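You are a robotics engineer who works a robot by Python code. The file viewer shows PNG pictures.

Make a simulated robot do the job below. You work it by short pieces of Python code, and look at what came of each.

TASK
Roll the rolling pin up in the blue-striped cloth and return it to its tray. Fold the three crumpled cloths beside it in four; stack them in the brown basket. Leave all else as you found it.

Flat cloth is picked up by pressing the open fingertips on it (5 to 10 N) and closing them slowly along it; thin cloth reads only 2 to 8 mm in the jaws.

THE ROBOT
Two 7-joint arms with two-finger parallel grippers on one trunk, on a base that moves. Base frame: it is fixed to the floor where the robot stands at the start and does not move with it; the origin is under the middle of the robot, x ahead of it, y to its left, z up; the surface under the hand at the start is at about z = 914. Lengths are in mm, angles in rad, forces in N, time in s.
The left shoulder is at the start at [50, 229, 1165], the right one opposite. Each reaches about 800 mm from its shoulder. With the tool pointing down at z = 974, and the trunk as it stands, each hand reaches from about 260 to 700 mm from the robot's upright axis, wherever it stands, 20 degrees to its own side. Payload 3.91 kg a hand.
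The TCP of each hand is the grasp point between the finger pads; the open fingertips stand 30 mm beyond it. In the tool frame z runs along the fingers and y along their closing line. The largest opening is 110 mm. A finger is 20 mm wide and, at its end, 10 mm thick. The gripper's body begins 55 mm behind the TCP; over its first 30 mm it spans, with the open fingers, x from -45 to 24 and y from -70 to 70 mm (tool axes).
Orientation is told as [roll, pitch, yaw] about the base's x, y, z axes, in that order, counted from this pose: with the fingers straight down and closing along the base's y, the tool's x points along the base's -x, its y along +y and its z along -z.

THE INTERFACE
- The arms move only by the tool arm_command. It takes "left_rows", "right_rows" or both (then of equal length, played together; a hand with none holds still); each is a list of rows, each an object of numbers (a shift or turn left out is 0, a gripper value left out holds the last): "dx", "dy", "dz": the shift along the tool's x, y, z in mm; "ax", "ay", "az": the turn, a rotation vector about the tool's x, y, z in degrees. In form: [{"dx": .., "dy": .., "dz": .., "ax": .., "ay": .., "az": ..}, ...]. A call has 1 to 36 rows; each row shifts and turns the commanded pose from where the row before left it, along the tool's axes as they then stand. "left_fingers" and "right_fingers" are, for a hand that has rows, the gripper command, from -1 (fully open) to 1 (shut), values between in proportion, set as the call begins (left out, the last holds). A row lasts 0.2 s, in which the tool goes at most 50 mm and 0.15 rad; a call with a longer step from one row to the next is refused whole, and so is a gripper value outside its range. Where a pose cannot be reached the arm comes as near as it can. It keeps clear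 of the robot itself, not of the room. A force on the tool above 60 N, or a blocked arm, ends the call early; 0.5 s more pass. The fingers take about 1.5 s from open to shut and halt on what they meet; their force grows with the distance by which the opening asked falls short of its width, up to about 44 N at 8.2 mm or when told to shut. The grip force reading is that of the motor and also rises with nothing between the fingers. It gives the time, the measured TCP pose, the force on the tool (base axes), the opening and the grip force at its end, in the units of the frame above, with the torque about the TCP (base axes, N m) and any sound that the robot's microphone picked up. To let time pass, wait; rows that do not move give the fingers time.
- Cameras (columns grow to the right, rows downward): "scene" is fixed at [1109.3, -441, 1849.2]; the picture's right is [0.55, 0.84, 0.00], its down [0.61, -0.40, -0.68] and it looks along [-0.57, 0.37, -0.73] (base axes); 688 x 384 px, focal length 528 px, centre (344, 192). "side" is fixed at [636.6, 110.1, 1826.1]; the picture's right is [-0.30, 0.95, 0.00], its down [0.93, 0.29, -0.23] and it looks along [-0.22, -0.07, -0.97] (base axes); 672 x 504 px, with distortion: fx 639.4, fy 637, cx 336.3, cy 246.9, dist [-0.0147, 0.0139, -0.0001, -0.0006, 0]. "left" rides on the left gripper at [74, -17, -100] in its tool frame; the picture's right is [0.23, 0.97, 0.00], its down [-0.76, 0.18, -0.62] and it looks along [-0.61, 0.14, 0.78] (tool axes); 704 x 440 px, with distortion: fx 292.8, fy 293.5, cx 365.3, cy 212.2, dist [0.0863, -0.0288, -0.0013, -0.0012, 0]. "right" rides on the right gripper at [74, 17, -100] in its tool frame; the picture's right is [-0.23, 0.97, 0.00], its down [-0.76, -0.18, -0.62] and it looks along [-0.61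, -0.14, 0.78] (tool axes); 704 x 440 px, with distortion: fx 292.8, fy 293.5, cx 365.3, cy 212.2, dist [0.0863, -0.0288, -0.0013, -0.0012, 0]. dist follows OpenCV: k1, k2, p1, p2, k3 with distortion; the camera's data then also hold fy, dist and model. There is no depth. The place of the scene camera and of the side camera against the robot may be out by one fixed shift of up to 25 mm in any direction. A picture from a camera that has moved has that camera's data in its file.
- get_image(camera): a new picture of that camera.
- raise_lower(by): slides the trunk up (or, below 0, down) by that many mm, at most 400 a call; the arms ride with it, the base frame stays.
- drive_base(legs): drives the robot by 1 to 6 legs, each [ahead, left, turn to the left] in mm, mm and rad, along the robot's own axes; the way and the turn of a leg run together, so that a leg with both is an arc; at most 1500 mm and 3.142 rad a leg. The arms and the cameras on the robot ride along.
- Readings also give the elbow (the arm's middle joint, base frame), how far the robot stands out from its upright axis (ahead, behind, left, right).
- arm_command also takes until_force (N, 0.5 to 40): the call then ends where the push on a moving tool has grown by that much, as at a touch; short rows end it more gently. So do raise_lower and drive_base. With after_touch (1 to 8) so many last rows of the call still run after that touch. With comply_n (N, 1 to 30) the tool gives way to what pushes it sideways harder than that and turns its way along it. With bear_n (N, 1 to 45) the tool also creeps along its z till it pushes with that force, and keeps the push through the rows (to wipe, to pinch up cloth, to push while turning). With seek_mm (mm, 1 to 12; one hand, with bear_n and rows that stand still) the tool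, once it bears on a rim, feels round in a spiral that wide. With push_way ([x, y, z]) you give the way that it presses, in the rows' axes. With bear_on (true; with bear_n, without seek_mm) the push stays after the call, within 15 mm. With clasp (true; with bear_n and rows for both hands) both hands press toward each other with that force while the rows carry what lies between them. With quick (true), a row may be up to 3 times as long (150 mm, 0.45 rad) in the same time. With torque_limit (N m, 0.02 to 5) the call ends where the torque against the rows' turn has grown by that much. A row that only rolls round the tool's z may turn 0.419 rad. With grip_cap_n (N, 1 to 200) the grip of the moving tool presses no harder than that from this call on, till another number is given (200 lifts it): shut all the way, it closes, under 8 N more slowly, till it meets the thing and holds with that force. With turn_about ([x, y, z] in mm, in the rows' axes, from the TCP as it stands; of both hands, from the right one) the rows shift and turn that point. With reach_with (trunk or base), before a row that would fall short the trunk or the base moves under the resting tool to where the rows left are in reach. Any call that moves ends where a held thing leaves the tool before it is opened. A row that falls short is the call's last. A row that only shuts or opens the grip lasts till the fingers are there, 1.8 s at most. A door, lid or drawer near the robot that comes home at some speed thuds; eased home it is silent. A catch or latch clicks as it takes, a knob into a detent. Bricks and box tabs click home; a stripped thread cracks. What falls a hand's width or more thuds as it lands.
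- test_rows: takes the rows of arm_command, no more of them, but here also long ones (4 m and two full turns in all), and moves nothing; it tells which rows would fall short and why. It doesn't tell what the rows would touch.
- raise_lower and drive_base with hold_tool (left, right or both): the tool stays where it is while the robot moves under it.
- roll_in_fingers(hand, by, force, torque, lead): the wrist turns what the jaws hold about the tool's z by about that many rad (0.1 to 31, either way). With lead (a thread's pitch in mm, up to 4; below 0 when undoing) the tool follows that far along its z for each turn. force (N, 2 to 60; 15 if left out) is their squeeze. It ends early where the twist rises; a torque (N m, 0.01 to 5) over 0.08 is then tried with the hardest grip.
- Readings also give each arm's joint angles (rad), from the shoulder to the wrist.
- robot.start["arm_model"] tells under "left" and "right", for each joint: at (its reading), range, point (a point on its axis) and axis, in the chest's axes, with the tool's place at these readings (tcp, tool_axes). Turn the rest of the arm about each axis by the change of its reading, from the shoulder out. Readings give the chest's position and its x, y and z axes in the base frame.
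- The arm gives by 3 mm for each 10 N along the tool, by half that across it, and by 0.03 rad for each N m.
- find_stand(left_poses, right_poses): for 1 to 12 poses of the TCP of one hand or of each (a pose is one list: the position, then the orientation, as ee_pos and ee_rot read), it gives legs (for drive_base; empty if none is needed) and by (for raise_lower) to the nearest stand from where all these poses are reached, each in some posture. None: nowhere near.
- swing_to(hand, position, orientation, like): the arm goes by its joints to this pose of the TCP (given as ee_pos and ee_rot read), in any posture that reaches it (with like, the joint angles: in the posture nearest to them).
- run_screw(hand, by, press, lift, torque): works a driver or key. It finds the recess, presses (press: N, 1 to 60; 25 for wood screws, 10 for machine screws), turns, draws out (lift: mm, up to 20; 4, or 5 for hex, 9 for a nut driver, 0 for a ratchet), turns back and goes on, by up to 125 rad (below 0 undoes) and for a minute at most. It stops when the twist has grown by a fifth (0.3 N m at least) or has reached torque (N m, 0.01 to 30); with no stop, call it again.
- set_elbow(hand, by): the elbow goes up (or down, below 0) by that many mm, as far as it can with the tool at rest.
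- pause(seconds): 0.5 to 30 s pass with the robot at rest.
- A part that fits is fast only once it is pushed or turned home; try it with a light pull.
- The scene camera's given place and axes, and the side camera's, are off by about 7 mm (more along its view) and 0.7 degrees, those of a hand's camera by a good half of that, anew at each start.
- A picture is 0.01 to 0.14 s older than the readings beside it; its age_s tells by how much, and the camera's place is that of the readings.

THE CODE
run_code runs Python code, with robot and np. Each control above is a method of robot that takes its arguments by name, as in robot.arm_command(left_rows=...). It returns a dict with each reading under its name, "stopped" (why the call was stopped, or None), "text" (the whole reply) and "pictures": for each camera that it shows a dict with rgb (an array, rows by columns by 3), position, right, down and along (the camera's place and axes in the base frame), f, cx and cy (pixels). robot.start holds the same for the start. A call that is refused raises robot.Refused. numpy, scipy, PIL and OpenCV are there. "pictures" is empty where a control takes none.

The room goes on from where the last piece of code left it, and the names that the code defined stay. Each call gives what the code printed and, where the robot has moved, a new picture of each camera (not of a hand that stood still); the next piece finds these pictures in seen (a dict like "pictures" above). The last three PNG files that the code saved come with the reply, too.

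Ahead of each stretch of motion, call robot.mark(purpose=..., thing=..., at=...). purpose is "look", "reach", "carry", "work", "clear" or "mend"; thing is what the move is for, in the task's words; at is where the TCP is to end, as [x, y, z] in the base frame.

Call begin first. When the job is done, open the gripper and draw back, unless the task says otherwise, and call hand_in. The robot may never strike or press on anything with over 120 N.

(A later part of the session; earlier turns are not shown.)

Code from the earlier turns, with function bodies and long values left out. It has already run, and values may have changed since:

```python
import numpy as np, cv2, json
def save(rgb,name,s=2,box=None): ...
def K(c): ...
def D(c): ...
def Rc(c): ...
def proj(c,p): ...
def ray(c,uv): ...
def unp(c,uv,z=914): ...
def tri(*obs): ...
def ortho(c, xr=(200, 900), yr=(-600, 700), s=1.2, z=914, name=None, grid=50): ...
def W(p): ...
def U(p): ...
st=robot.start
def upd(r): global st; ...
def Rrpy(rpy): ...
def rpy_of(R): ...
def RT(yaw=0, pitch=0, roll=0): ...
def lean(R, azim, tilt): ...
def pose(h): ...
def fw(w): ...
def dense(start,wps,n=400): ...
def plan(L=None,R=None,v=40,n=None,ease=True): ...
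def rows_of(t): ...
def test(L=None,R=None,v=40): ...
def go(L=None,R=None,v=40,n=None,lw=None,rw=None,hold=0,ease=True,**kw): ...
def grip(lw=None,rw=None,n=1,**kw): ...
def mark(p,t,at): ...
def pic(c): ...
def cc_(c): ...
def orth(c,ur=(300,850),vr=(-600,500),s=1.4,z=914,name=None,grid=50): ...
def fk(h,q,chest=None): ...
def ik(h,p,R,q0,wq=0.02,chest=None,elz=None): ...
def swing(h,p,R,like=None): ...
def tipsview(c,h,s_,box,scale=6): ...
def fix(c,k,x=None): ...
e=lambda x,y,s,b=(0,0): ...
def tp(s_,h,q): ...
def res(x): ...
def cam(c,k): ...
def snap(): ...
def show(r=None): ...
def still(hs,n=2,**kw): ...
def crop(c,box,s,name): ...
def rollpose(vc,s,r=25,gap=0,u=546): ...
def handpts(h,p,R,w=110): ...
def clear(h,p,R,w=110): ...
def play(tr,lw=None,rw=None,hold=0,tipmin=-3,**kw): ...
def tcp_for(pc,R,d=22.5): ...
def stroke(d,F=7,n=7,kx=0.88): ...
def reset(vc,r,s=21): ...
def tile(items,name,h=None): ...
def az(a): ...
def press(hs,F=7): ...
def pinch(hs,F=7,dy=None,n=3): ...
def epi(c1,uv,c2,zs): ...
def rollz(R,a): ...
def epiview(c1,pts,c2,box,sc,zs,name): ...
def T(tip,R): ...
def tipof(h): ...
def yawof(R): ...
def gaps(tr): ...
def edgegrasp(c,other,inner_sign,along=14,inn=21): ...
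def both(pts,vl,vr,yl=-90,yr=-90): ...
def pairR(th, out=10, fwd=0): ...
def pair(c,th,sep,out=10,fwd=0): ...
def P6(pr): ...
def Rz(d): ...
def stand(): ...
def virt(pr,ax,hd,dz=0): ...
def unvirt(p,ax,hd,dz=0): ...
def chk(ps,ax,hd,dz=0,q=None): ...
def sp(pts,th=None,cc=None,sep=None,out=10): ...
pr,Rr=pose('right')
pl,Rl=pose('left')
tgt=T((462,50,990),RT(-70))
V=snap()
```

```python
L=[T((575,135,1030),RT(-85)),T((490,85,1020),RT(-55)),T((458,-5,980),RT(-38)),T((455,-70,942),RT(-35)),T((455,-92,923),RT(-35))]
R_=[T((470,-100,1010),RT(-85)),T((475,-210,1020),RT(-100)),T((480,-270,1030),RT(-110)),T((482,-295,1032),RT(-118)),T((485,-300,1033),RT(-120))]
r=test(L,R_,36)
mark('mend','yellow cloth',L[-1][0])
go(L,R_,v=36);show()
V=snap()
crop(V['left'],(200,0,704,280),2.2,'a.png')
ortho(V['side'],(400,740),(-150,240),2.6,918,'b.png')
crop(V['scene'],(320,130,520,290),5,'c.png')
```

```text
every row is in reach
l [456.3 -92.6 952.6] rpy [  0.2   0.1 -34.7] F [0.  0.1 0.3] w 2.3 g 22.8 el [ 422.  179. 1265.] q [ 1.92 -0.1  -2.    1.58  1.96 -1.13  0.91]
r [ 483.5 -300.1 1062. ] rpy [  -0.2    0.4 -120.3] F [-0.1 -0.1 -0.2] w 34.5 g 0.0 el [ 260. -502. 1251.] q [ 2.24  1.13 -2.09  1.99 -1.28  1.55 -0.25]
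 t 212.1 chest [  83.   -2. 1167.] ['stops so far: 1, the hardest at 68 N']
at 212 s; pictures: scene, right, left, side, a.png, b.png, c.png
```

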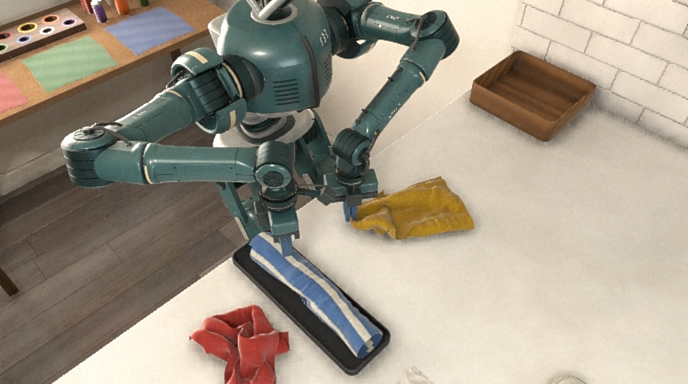

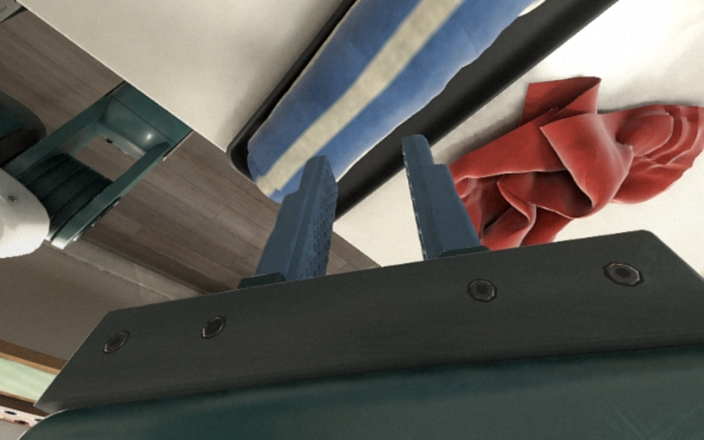

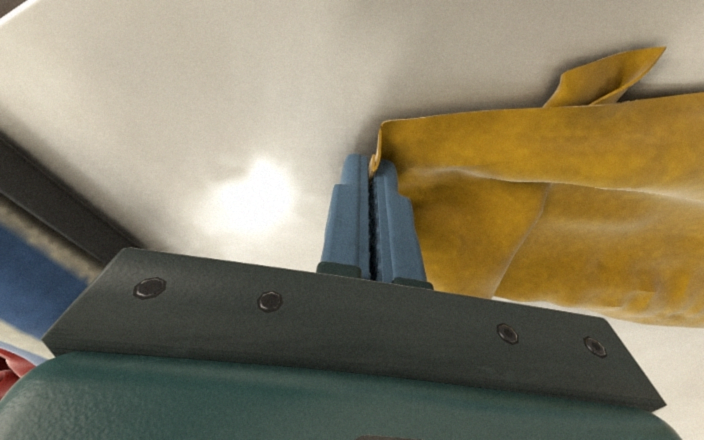

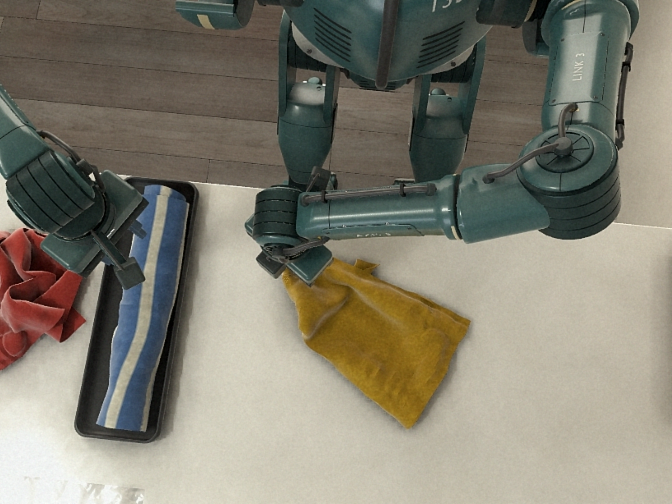

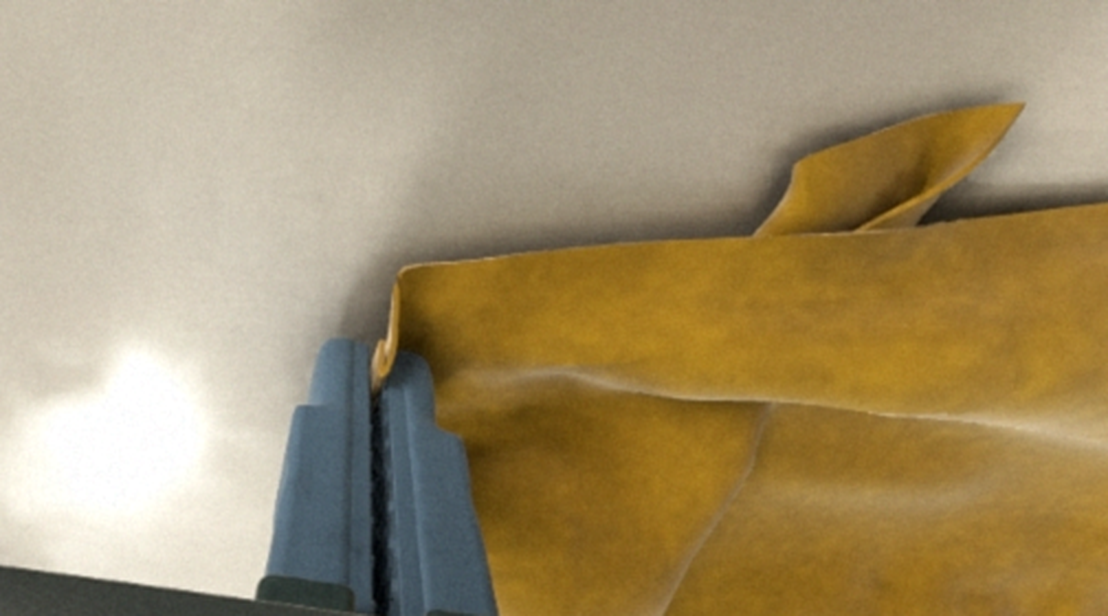

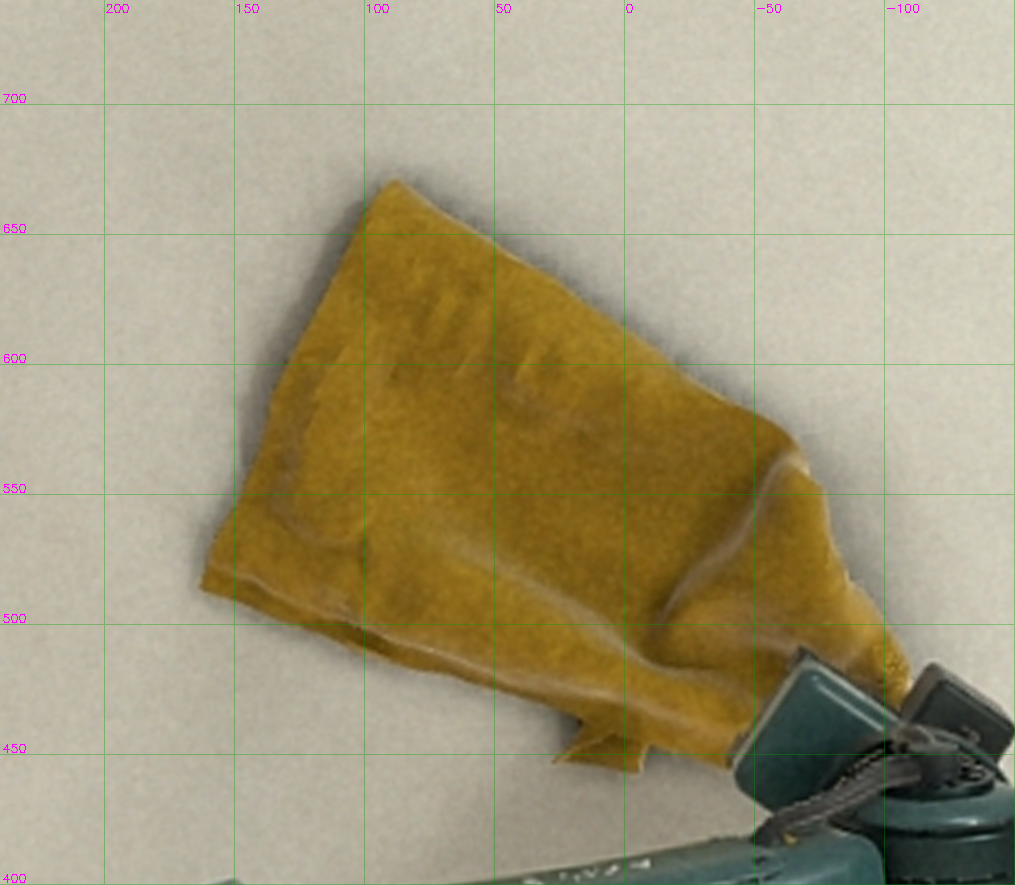

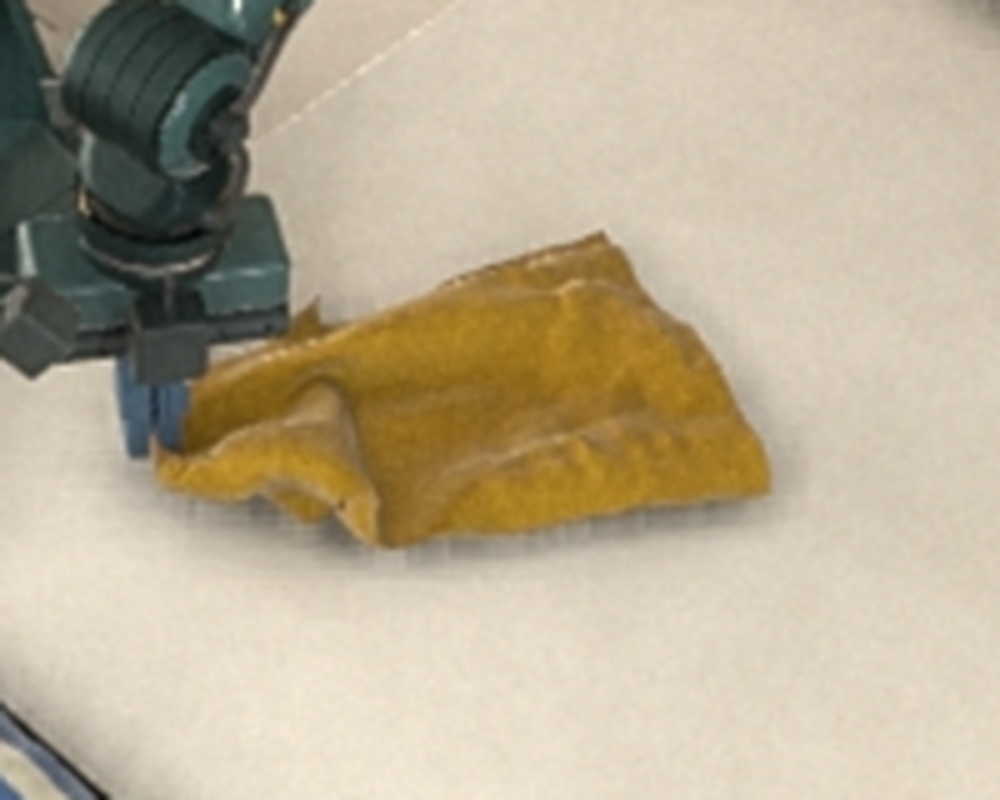

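```python
D=np.array([513,162.5]);Ap=np.array([430,-100.])
gl,nl=edgegrasp(D,np.array([484,85]),1);print(gl,nl)
yl=np.degrees(np.arctan2(nl[1],nl[0]))-90
pl,Rl=pose('left')
L=[(pl+[0,2,28],Rl),T((490,40,985),RT(-70)),T((gl[0]-3,gl[1]-4,965),RT(yl+3)),T((gl[0],gl[1],940),RT(yl))]
R_=[pose('right'),T((470,-230,1020),RT(-115)),T((452,-130,990),RT(-110)),T((448,-105,962),RT(-108))]
mark('mend','yellow cloth',L[-1][0])
grip(lw=32)
go(L,R_,v=40,rw=32);show()
V=snap()
ortho(V['left'],(470,590),(90,210),6,917,'a.png',grid=20)
ortho(V['right'],(390,510),(-160,-40),6,917,'b.png',grid=20)
crop(V['right'],(200,0,560,280),3,'c.png')
```

```text
[527.76166615 142.02823377   0.        ] [ 0.93657726 -0.35046117  0.        ]
l [528.  142.2 969.2] rpy [   0.    -0.2 -110.7] F [0.  0.  0.3] w 32.4 g 0.1 el [ 384.  394. 1236.] q [ 1.87  0.62 -1.97  1.82  1.76 -1.3  -0.82]
r [ 447.6 -105.4  991.1] rpy [   0.2   -0.5 -108.3] F [-0.3 -0.   0. ] w 31.5 g 0.1 el [ 382. -379. 1281.] q [ 2.04  0.56 -2.03  2.1  -1.32  1.23  0.15]
 t 216.3 chest [  83.   -2. 1166.] ['stops so far: 1, the hardest at 68 N']
Traceback (most recent call last):
  File "code79", line 11, in <module>
    ortho(V['left'],(470,590),(90,210),6,917,'a.png',grid=20)
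    ~~~~~^^^^^^^^^^^^^^^^^^^^^^^^^^^^^^^^^^^^^^^^^^^^^^^^^^^^
  File "code2", line 28, in ortho
    uv=proj(c,np.c_[X.ravel(),Y.ravel(),np.full(X.size,z)]).astype(np.float32)
       ~~~~^^^^^^^^^^^^^^^^^^^^^^^^^^^^^^^^^^^^^^^^^^^^^^^^
  File "code2", line 8, in proj
    x=q[:,0]/q[:,2]; y=q[:,1]/q[:,2]; k1,k2,p1,p2,k3=D(c); r2=x*x+y*y
                                                     ~^^^
TypeError: 'numpy.ndarray' object is not callable
at 216 s; pictures: scene, right, left, side
```

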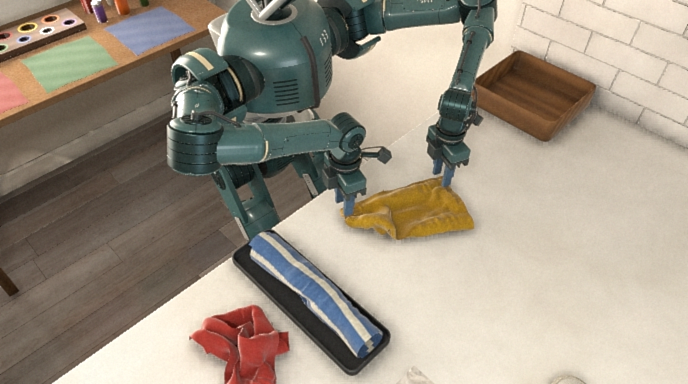

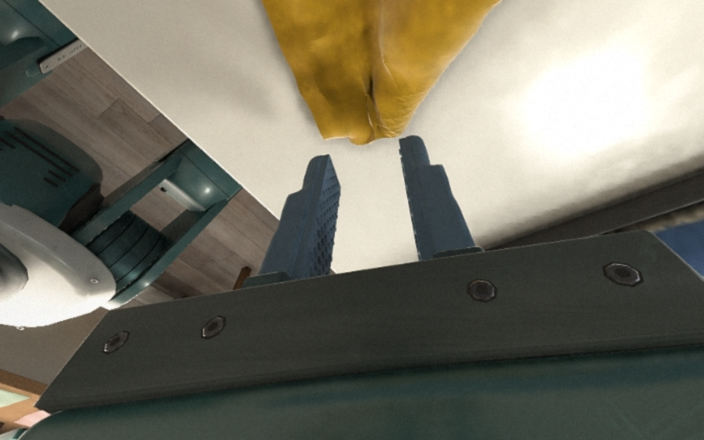

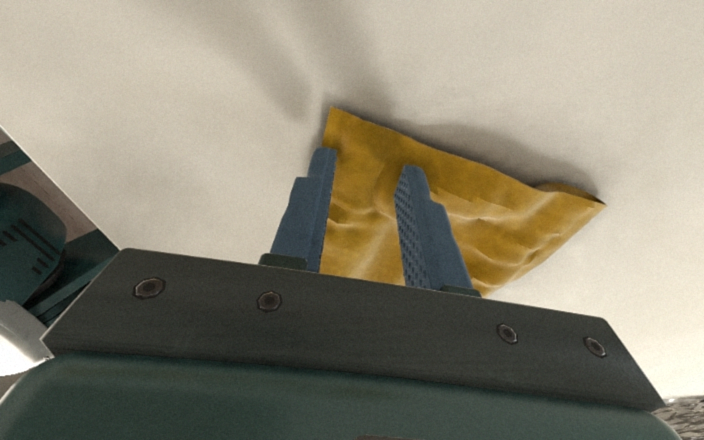

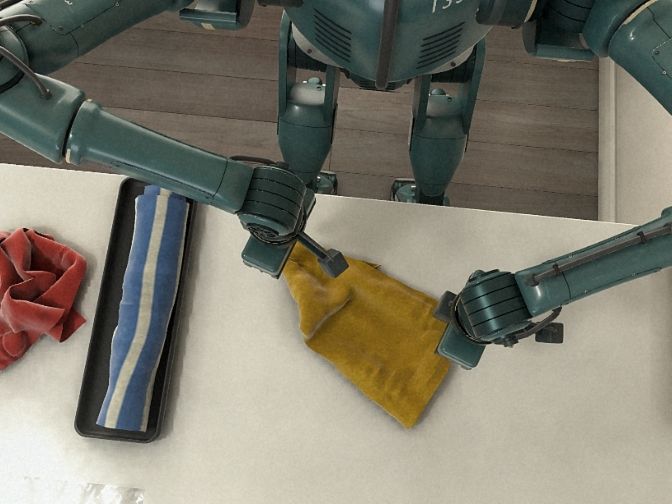

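```python
import linecache,types
src=linecache.getlines('code2')
print(''.join(src[:8]))
for l in src:
    if l.startswith(('def D(','D=lambda','D = lambda')): exec(l)
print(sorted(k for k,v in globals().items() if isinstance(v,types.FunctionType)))
V=snap()
ortho(V['left'],(470,590),(90,210),6,917,'a.png',grid=20)
ortho(V['right'],(390,510),(-160,-40),6,917,'b.png',grid=20)
crop(V['right'],(200,0,560,280),3,'c.png')
```

```text
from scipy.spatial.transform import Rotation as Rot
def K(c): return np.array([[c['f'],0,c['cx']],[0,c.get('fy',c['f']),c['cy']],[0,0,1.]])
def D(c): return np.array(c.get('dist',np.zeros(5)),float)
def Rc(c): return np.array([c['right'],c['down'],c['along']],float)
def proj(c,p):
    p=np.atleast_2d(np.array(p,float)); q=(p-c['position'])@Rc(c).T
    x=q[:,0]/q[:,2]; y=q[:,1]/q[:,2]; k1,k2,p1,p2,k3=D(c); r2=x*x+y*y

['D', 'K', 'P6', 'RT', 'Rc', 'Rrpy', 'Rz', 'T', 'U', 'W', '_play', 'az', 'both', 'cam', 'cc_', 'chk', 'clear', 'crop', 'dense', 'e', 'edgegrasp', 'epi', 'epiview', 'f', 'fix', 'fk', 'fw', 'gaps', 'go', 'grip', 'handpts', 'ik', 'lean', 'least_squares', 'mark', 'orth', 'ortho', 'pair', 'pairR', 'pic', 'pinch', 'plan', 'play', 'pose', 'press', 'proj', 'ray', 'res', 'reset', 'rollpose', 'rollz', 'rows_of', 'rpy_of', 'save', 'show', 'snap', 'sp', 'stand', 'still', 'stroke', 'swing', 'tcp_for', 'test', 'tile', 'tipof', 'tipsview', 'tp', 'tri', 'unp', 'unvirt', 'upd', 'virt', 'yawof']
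at 216 s; pictures: a.png, b.png, c.png
```

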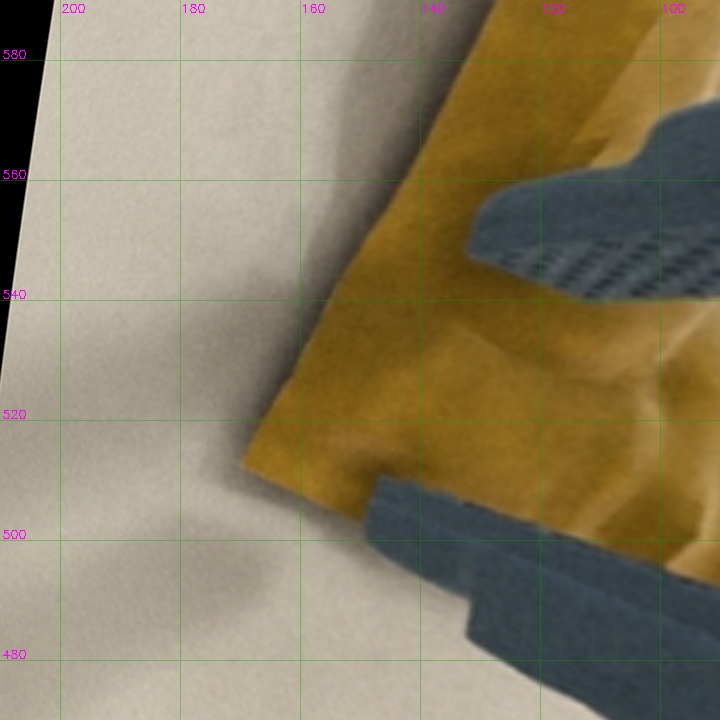

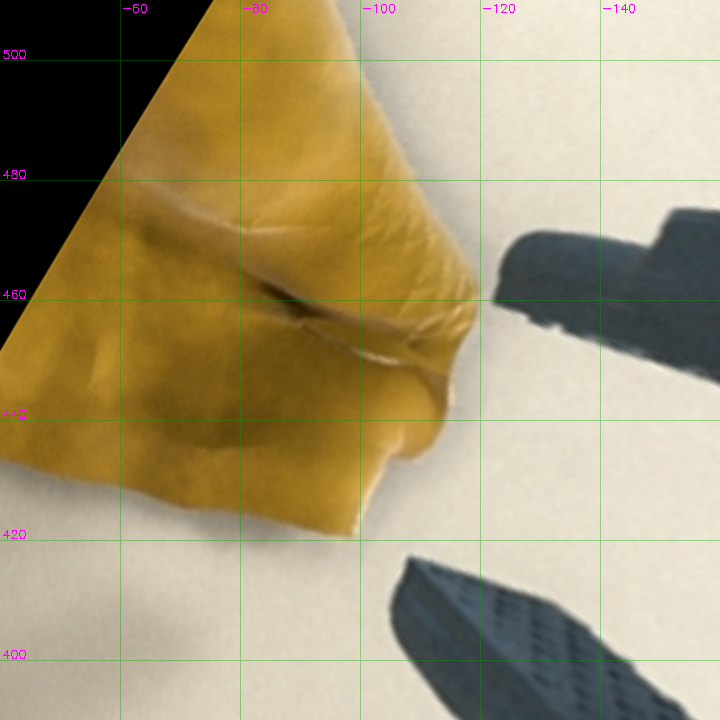

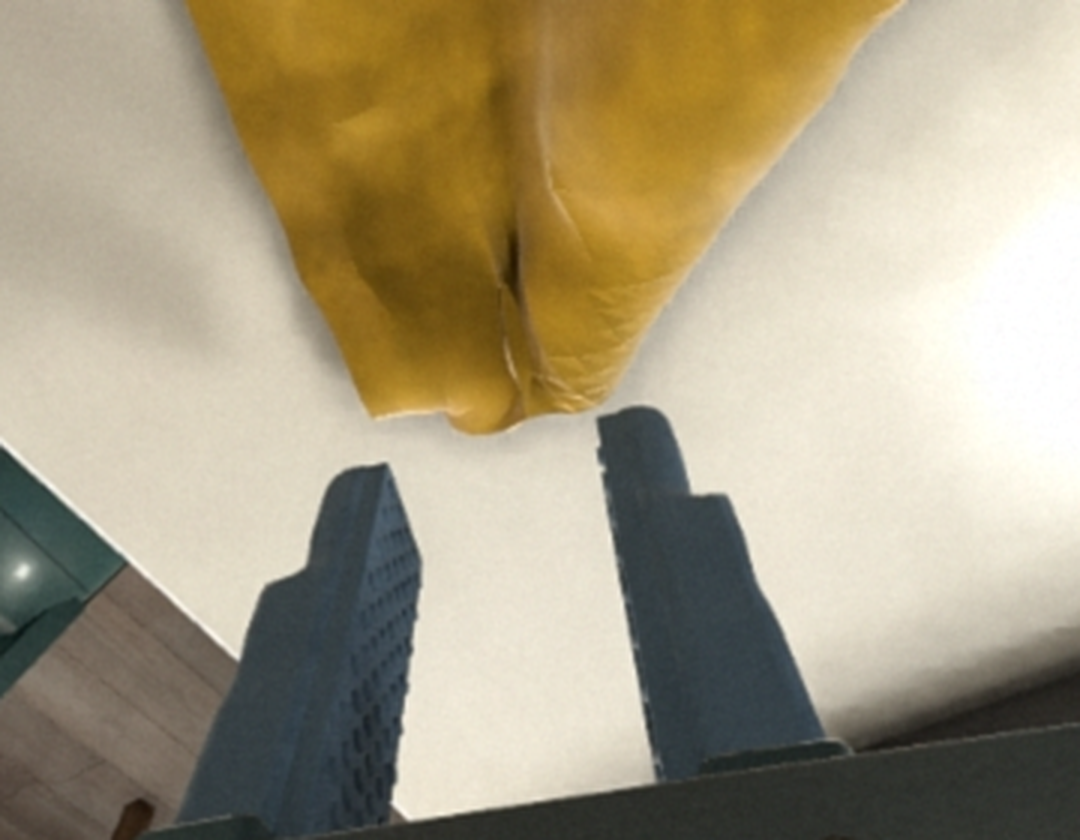

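```python
gr,nr=edgegrasp(np.array([422,-98.]),np.array([434,-40.]),-1,along=14,inn=18);print(gr,nr)
yr=np.degrees(np.arctan2(nr[1],nr[0]))-90
L=[T((526.5,144,930),RT(-111)),T((526.5,144,920),RT(-111))];R_=[T((gr[0],gr[1],938),RT(yr)),T((gr[0],gr[1],920),RT(yr))]
mark('reach','yellow cloth',R_[-1][0])
go(L,R_,v=18,lw=30,rw=28)
pinch(['left','right'],7)
tl,tr_=tipof('left'),tipof('right');print(tl,tr_,np.linalg.norm(tl-tr_))
mark('work','yellow cloth',tr_+[10,0,80])
go([T(tl+[0,-2,50],RT(-110))],[T(tr_+[8,2,50],RT(-107))],v=22);show()
V=snap()
tile([(V['left'],(200,0,560,280),1.8),(V['right'],(160,0,520,280),1.8)],'b.png')
```

```text
[442.46316601 -87.937255     0.        ] [ 0.97926042 -0.2026056  -0.        ]
l [526.5 143.7 945.5] rpy [   0.    -0.1 -110.7] F [-0.2  0.6  7.1] w 29.5 g 0.1 el [ 387.  395. 1224.] q [ 1.82  0.62 -1.99  1.82  1.71 -1.26 -0.8 ]
r [442.5 -88.  944.7] rpy [   0.     0.3 -101.5] F [-0.1 -0.4  6.9] w 28.3 g 0.3 el [ 402. -361. 1255.] q [ 1.93  0.5  -2.07  2.09 -1.44  1.14  0.12]
 t 219.1 chest [  82.   -2. 1166.] ['stops so far: 1, the hardest at 68 N']
l [526.5 143.4 945.5] rpy [   0.4   -0.1 -111. ] F [ 0.7 -0.4  6.9] w 2.5 g 23.2 el [ 386.  395. 1223.] q [ 1.82  0.62 -1.99  1.83  1.7  -1.26 -0.8 ]
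r [442.9 -87.4 945. ] rpy [   0.2    0.6 -101.6] F [-1.5  0.4  7.3] w 1.4 g 22.3 el [ 402. -362. 1255.] q [ 1.93  0.5  -2.06  2.09 -1.44  1.14  0.13]
 t 221.6 chest [  82.   -2. 1166.] ['stops so far: 1, the hardest at 68 N']
[526.63088346 143.30065468 915.500795  ] [443.01926632 -87.06587583 915.00194997] 245.0711932207799
l [527.1 141.  993. ] rpy [  -0.4    0.2 -110.1] F [-0.1  0.  -0.1] w 2.5 g 23.6 el [ 381.  395. 1242.] q [ 1.89  0.62 -1.92  1.82  1.79 -1.36 -0.81]
r [451.2 -84.9 991.6] rpy [  -0.4   -0.1 -106.6] F [-0.4  0.1 -0.3] w 1.4 g 22.0 el [ 392. -364. 1275.] q [ 2.    0.51 -1.99  2.05 -1.31  1.24  0.14]
 t 223.0 chest [  83.   -2. 1166.] ['stops so far: 1, the hardest at 68 N']
at 223 s; pictures: scene, right, left, side, b.png
```

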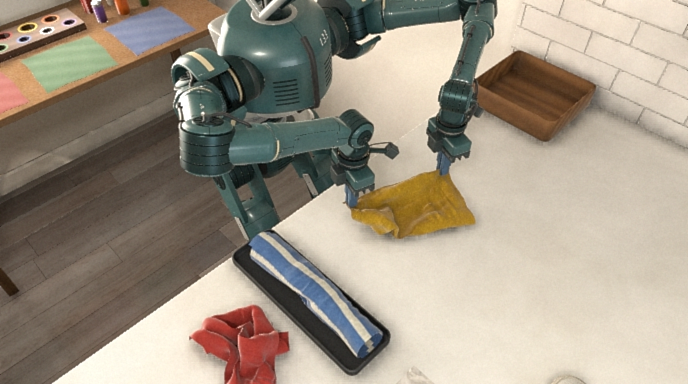

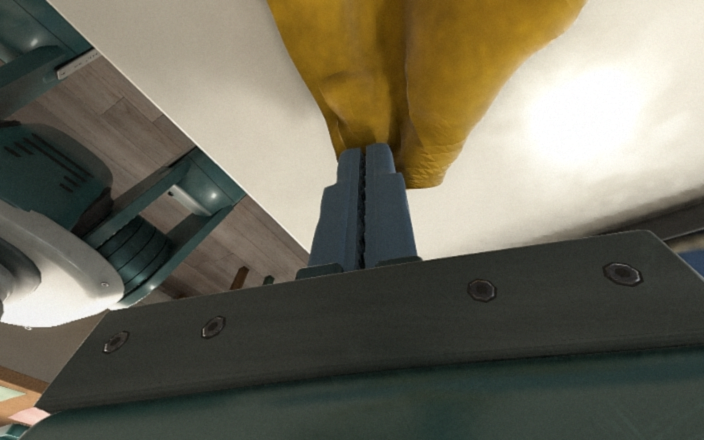

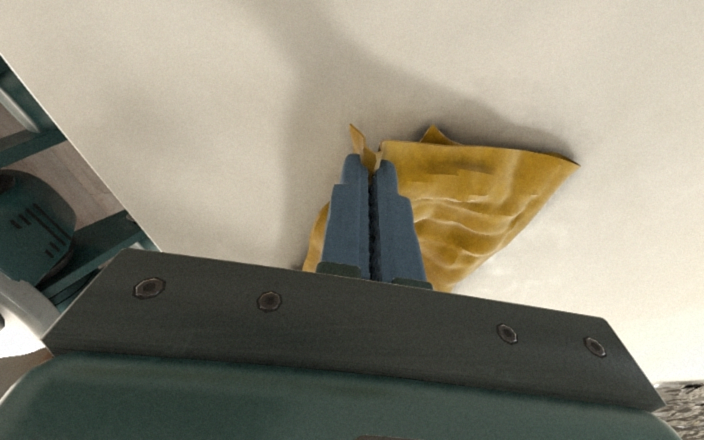

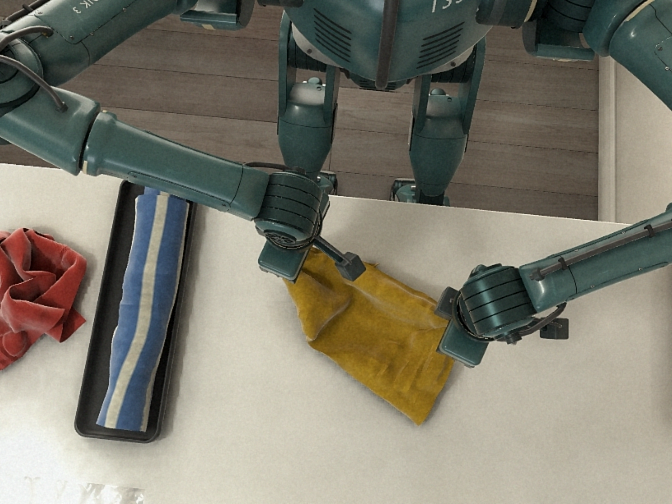

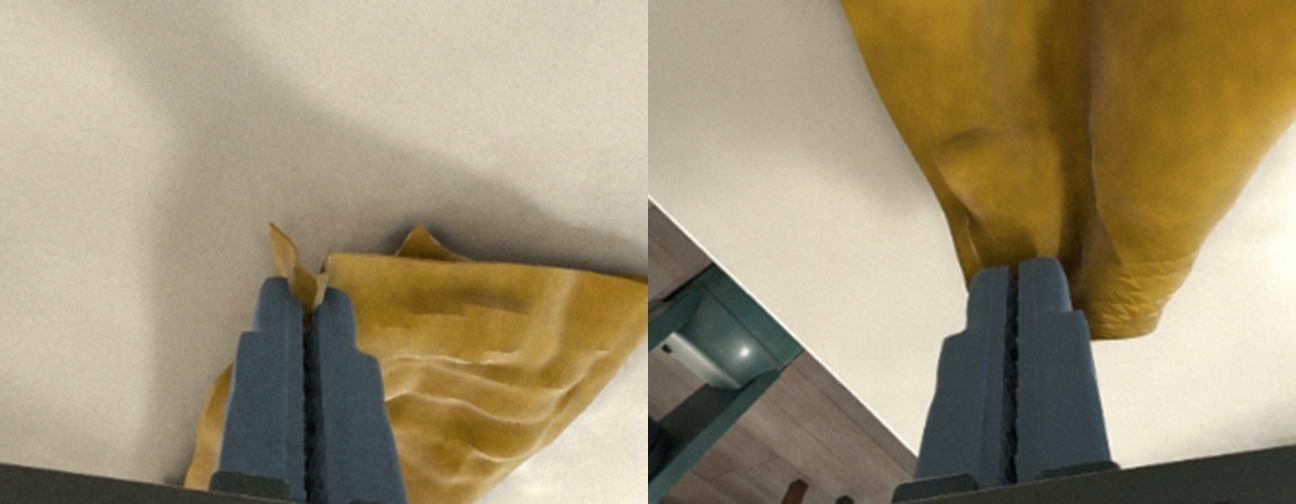

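```python
VL,VR=172,-76
L=[T((520,152,1080),lean(RT(-103),0,8)),T((470,166,1190),lean(RT(-94),0,17)),T((410,VL,1225),lean(RT(-90),0,22))]
R_=[T((470,-88,1080),lean(RT(-101),0,8)),T((455,-81,1190),lean(RT(-94),0,17)),T((410,VR,1225),lean(RT(-90),0,22))]
tr=plan(L,R_,32);print(gaps(tr));r=test(L,R_,32)
mark('work','yellow cloth',L[-1][0])
play(tr,hold=3);show()
V=snap()
crop(V['scene'],(280,40,520,270),4,'c.png')
```

```text
[238, 239, 240, 242, 244, 246, 247, 247, 247, 248, 248, 248, 248]
every row is in reach
l [ 398.2  172.8 1251.7] rpy [ 21.9  -0.2 -89.7] F [0.  0.1 0.4] w 2.5 g 23.0 el [ 249.  452. 1346.] q [ 2.56  0.87 -1.64  2.13  2.11 -1.69 -0.29]
r [ 398.6  -74.3 1252.6] rpy [ 22.1  -0.5 -90.2] F [-0.3 -0.3 -0.3] w 1.4 g 22.0 el [ 294. -370. 1394.] q [ 2.53  0.53 -1.6   2.01 -1.01  1.61 -0.09]
 t 226.4 chest [  83.   -2. 1167.] ['stops so far: 1, the hardest at 68 N']
at 228 s; pictures: scene, right, left, side, c.png
```

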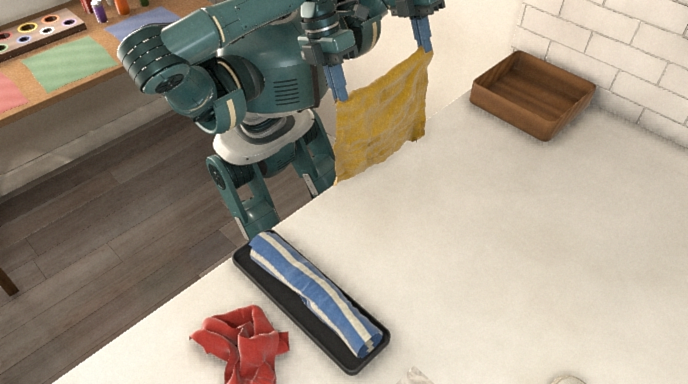

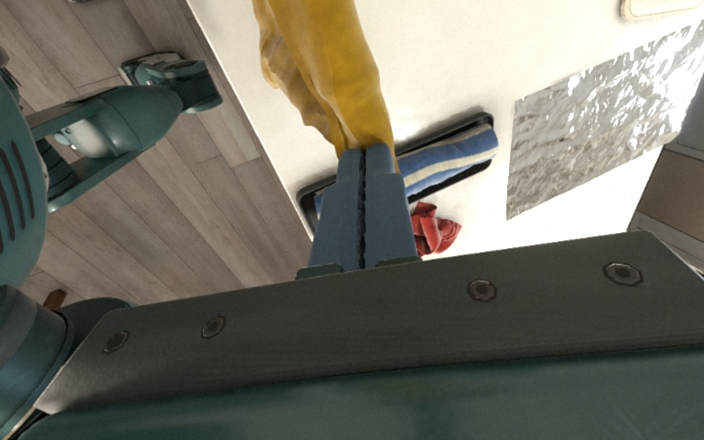

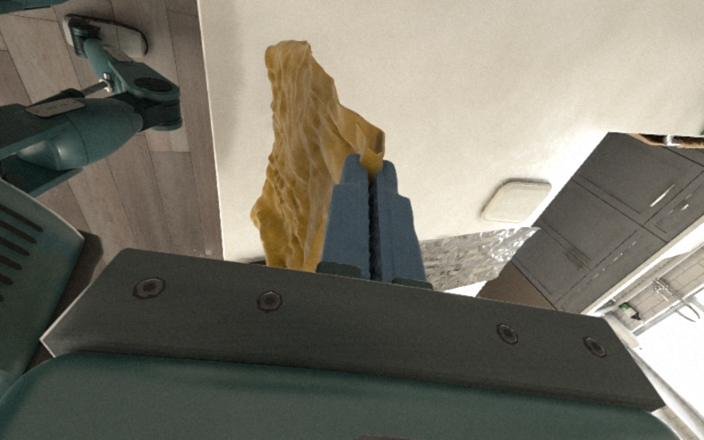

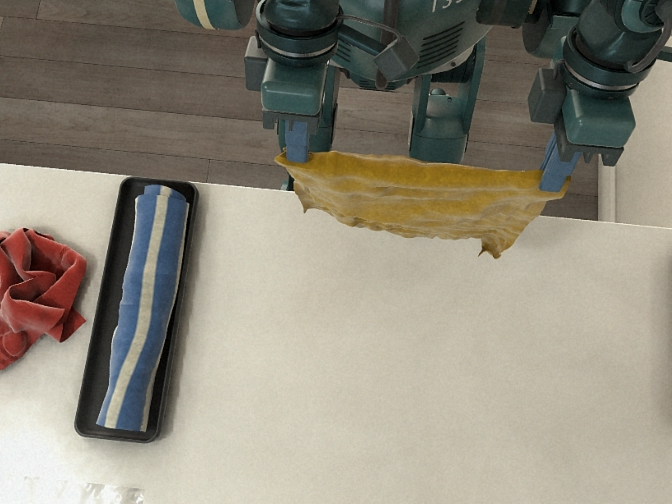

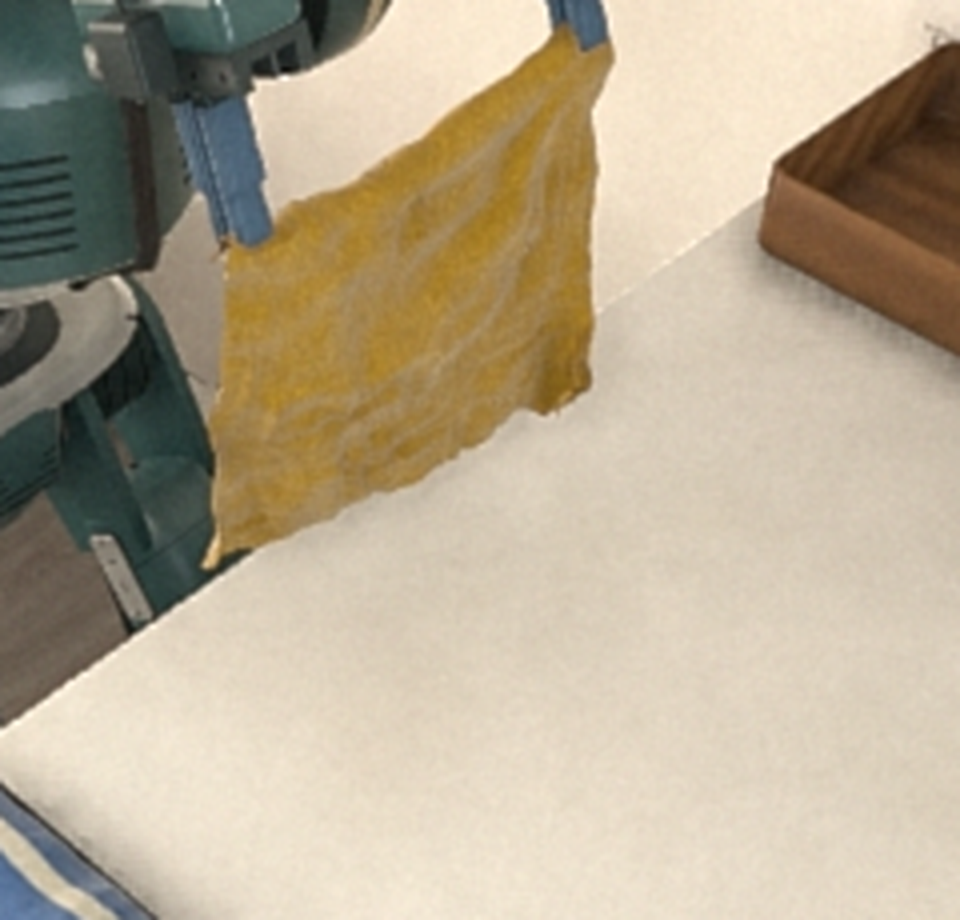

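```python
show();V=snap()
print(tri((V['scene'],(331.3,182)),(V['side'],(303,212))))
L,R_=both([(530,1240,22),(640,1222,22),(640,1187,22),(592,1160,20),(522,1115,17),(452,1052,13),(420,1012,10)],VL,VR)
r=test(L,R_,30)
if 'every row is in reach' in r['text'] and st['right_width']>1 and st['left_width']>1:
    mark('work','yellow cloth',L[-1][0])
    go(L[:2],R_[:2],v=36,hold=2)
    go(L[2:],R_[2:],v=28,hold=1);show()
    V=snap()
    ortho(V['side'],(380,720),(-150,240),2.6,917,'a.png')
    crop(V['scene'],(320,110,540,290),4.5,'c.png')
```

```text
l [ 398.2  172.8 1251.7] rpy [ 21.9  -0.2 -89.7] F [0.  0.1 0.4] w 2.5 g 23.0 el [ 249.  452. 1346.] q [ 2.56  0.87 -1.64  2.13  2.11 -1.69 -0.29]
r [ 398.6  -74.3 1252.6] rpy [ 22.1  -0.5 -90.2] F [-0.3 -0.3 -0.3] w 1.4 g 22.0 el [ 294. -370. 1394.] q [ 2.53  0.53 -1.6   2.01 -1.01  1.61 -0.09]
 t 226.4 chest [  83.   -2. 1167.] ['stops so far: 1, the hardest at 68 N']
(array([397. , -88.1, 985.9]), [5.0, 5.0])
every row is in reach
l [ 414.1  171.9 1042. ] rpy [ 10.2  -0.2 -90.1] F [ 0.1 -0.   0.3] w 2.3 g 22.3 el [ 307.  461. 1273.] q [ 2.14  0.9  -1.92  2.38  1.71 -1.37 -0.16]
r [ 414.   -75.5 1042.2] rpy [ 10.2   0.  -90. ] F [-0.1  0.   0.1] w 1.4 g 21.7 el [ 376. -365. 1310.] q [ 2.13  0.52 -1.87  2.26 -1.38  1.28  0.1 ]
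 t 235.2 chest [  83.   -2. 1167.] ['stops so far: 1, the hardest at 68 N']
at 235 s; pictures: scene, right, left, side, a.png, c.png
```

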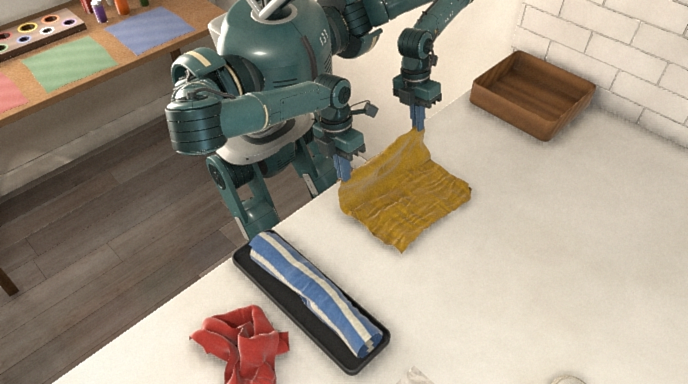

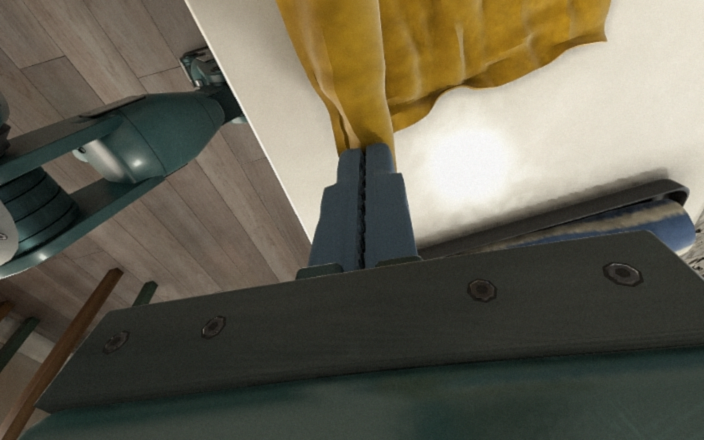

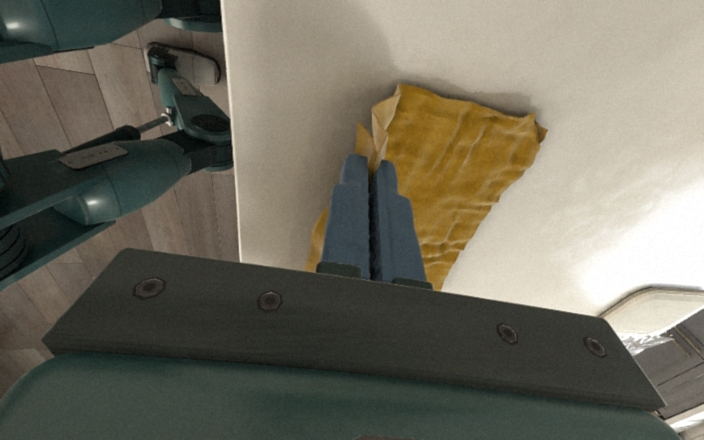

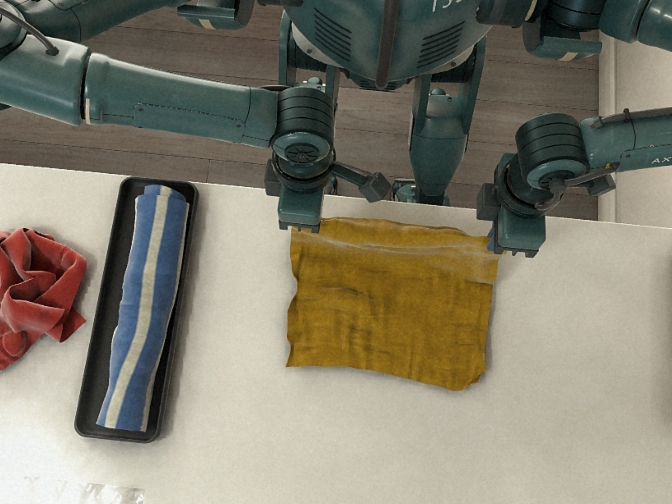

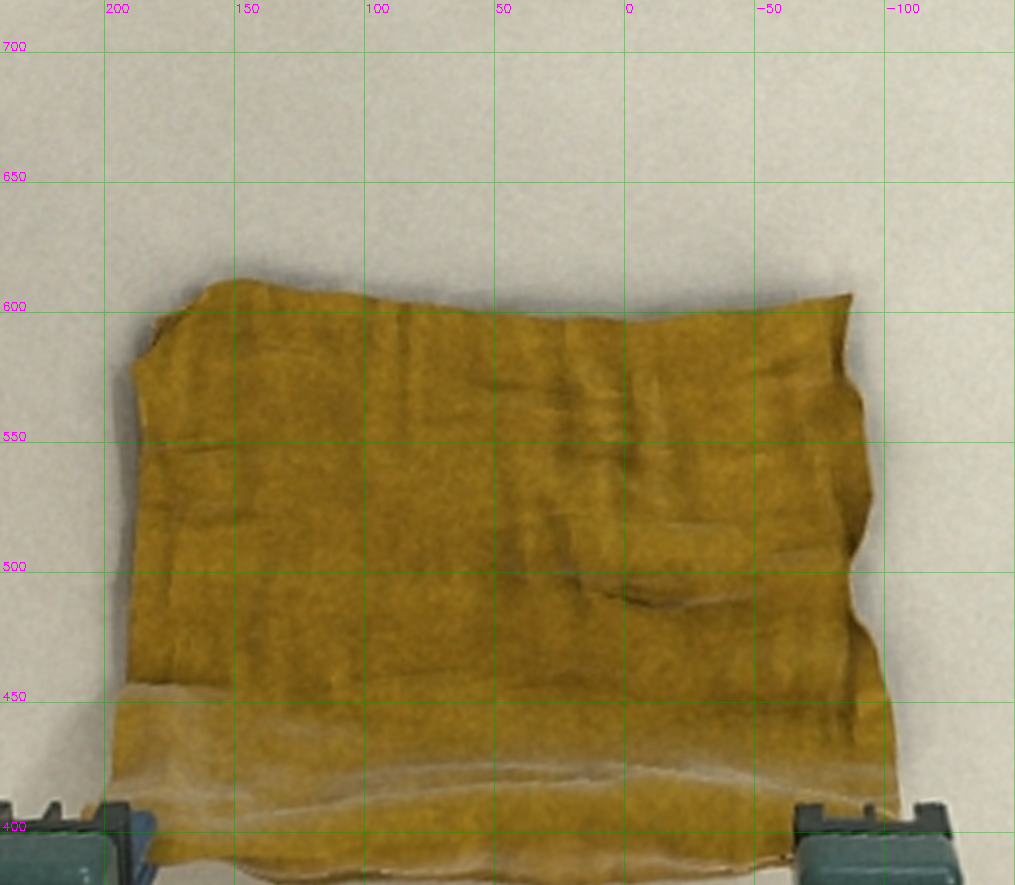

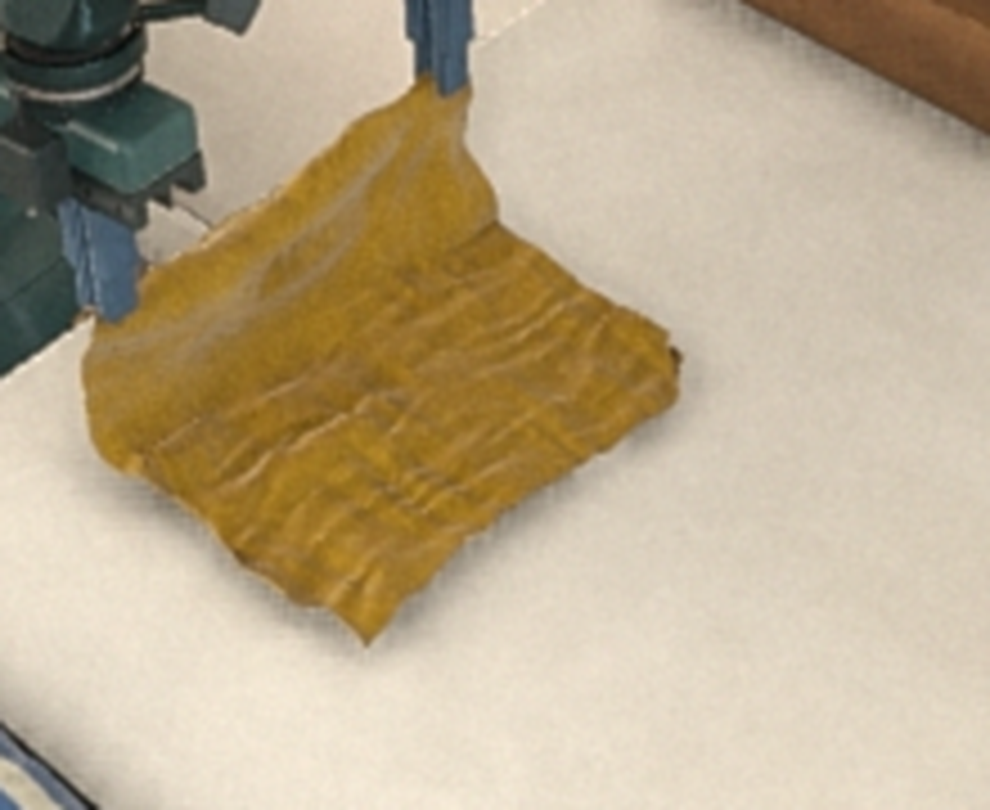

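```python
VL,VR=173,-76
L,R_=both([(462,1018,6),(520,996,0),(568,958,-8),(588,924,-12)],VL,VR)
r=test(L,R_,24)
mark('work','yellow cloth',L[-1][0])
go(L,R_,v=24,hold=1);show()
V=snap()
ortho(V['side'],(380,720),(-150,240),2.6,917,'a.png')
tile([(V['left'],(150,0,560,280),1.6),(V['right'],(150,0,560,280),1.6)],'b.png')
crop(V['scene'],(340,130,520,290),5,'c.png')
```

```text
every row is in reach
l [593.9 173.7 953.1] rpy [-12.3   0.1 -90. ] F [ 0.2 -0.   0.8] w 2.5 g 23.0 el [ 409.  359. 1210.] q [ 1.75  0.49 -1.97  1.32  1.96 -1.48 -0.84]
r [593.8 -75.8 952.9] rpy [-11.9   0.  -90.3] F [-0.2 -0.3  0. ] w 1.4 g 22.4 el [ 436. -294. 1204.] q [ 1.72  0.27 -1.92  1.22 -1.16  1.46 -0.69]
 t 237.9 chest [  83.   -2. 1166.] ['stops so far: 1, the hardest at 68 N']
at 238 s; pictures: scene, right, left, side, a.png, b.png, c.png
```

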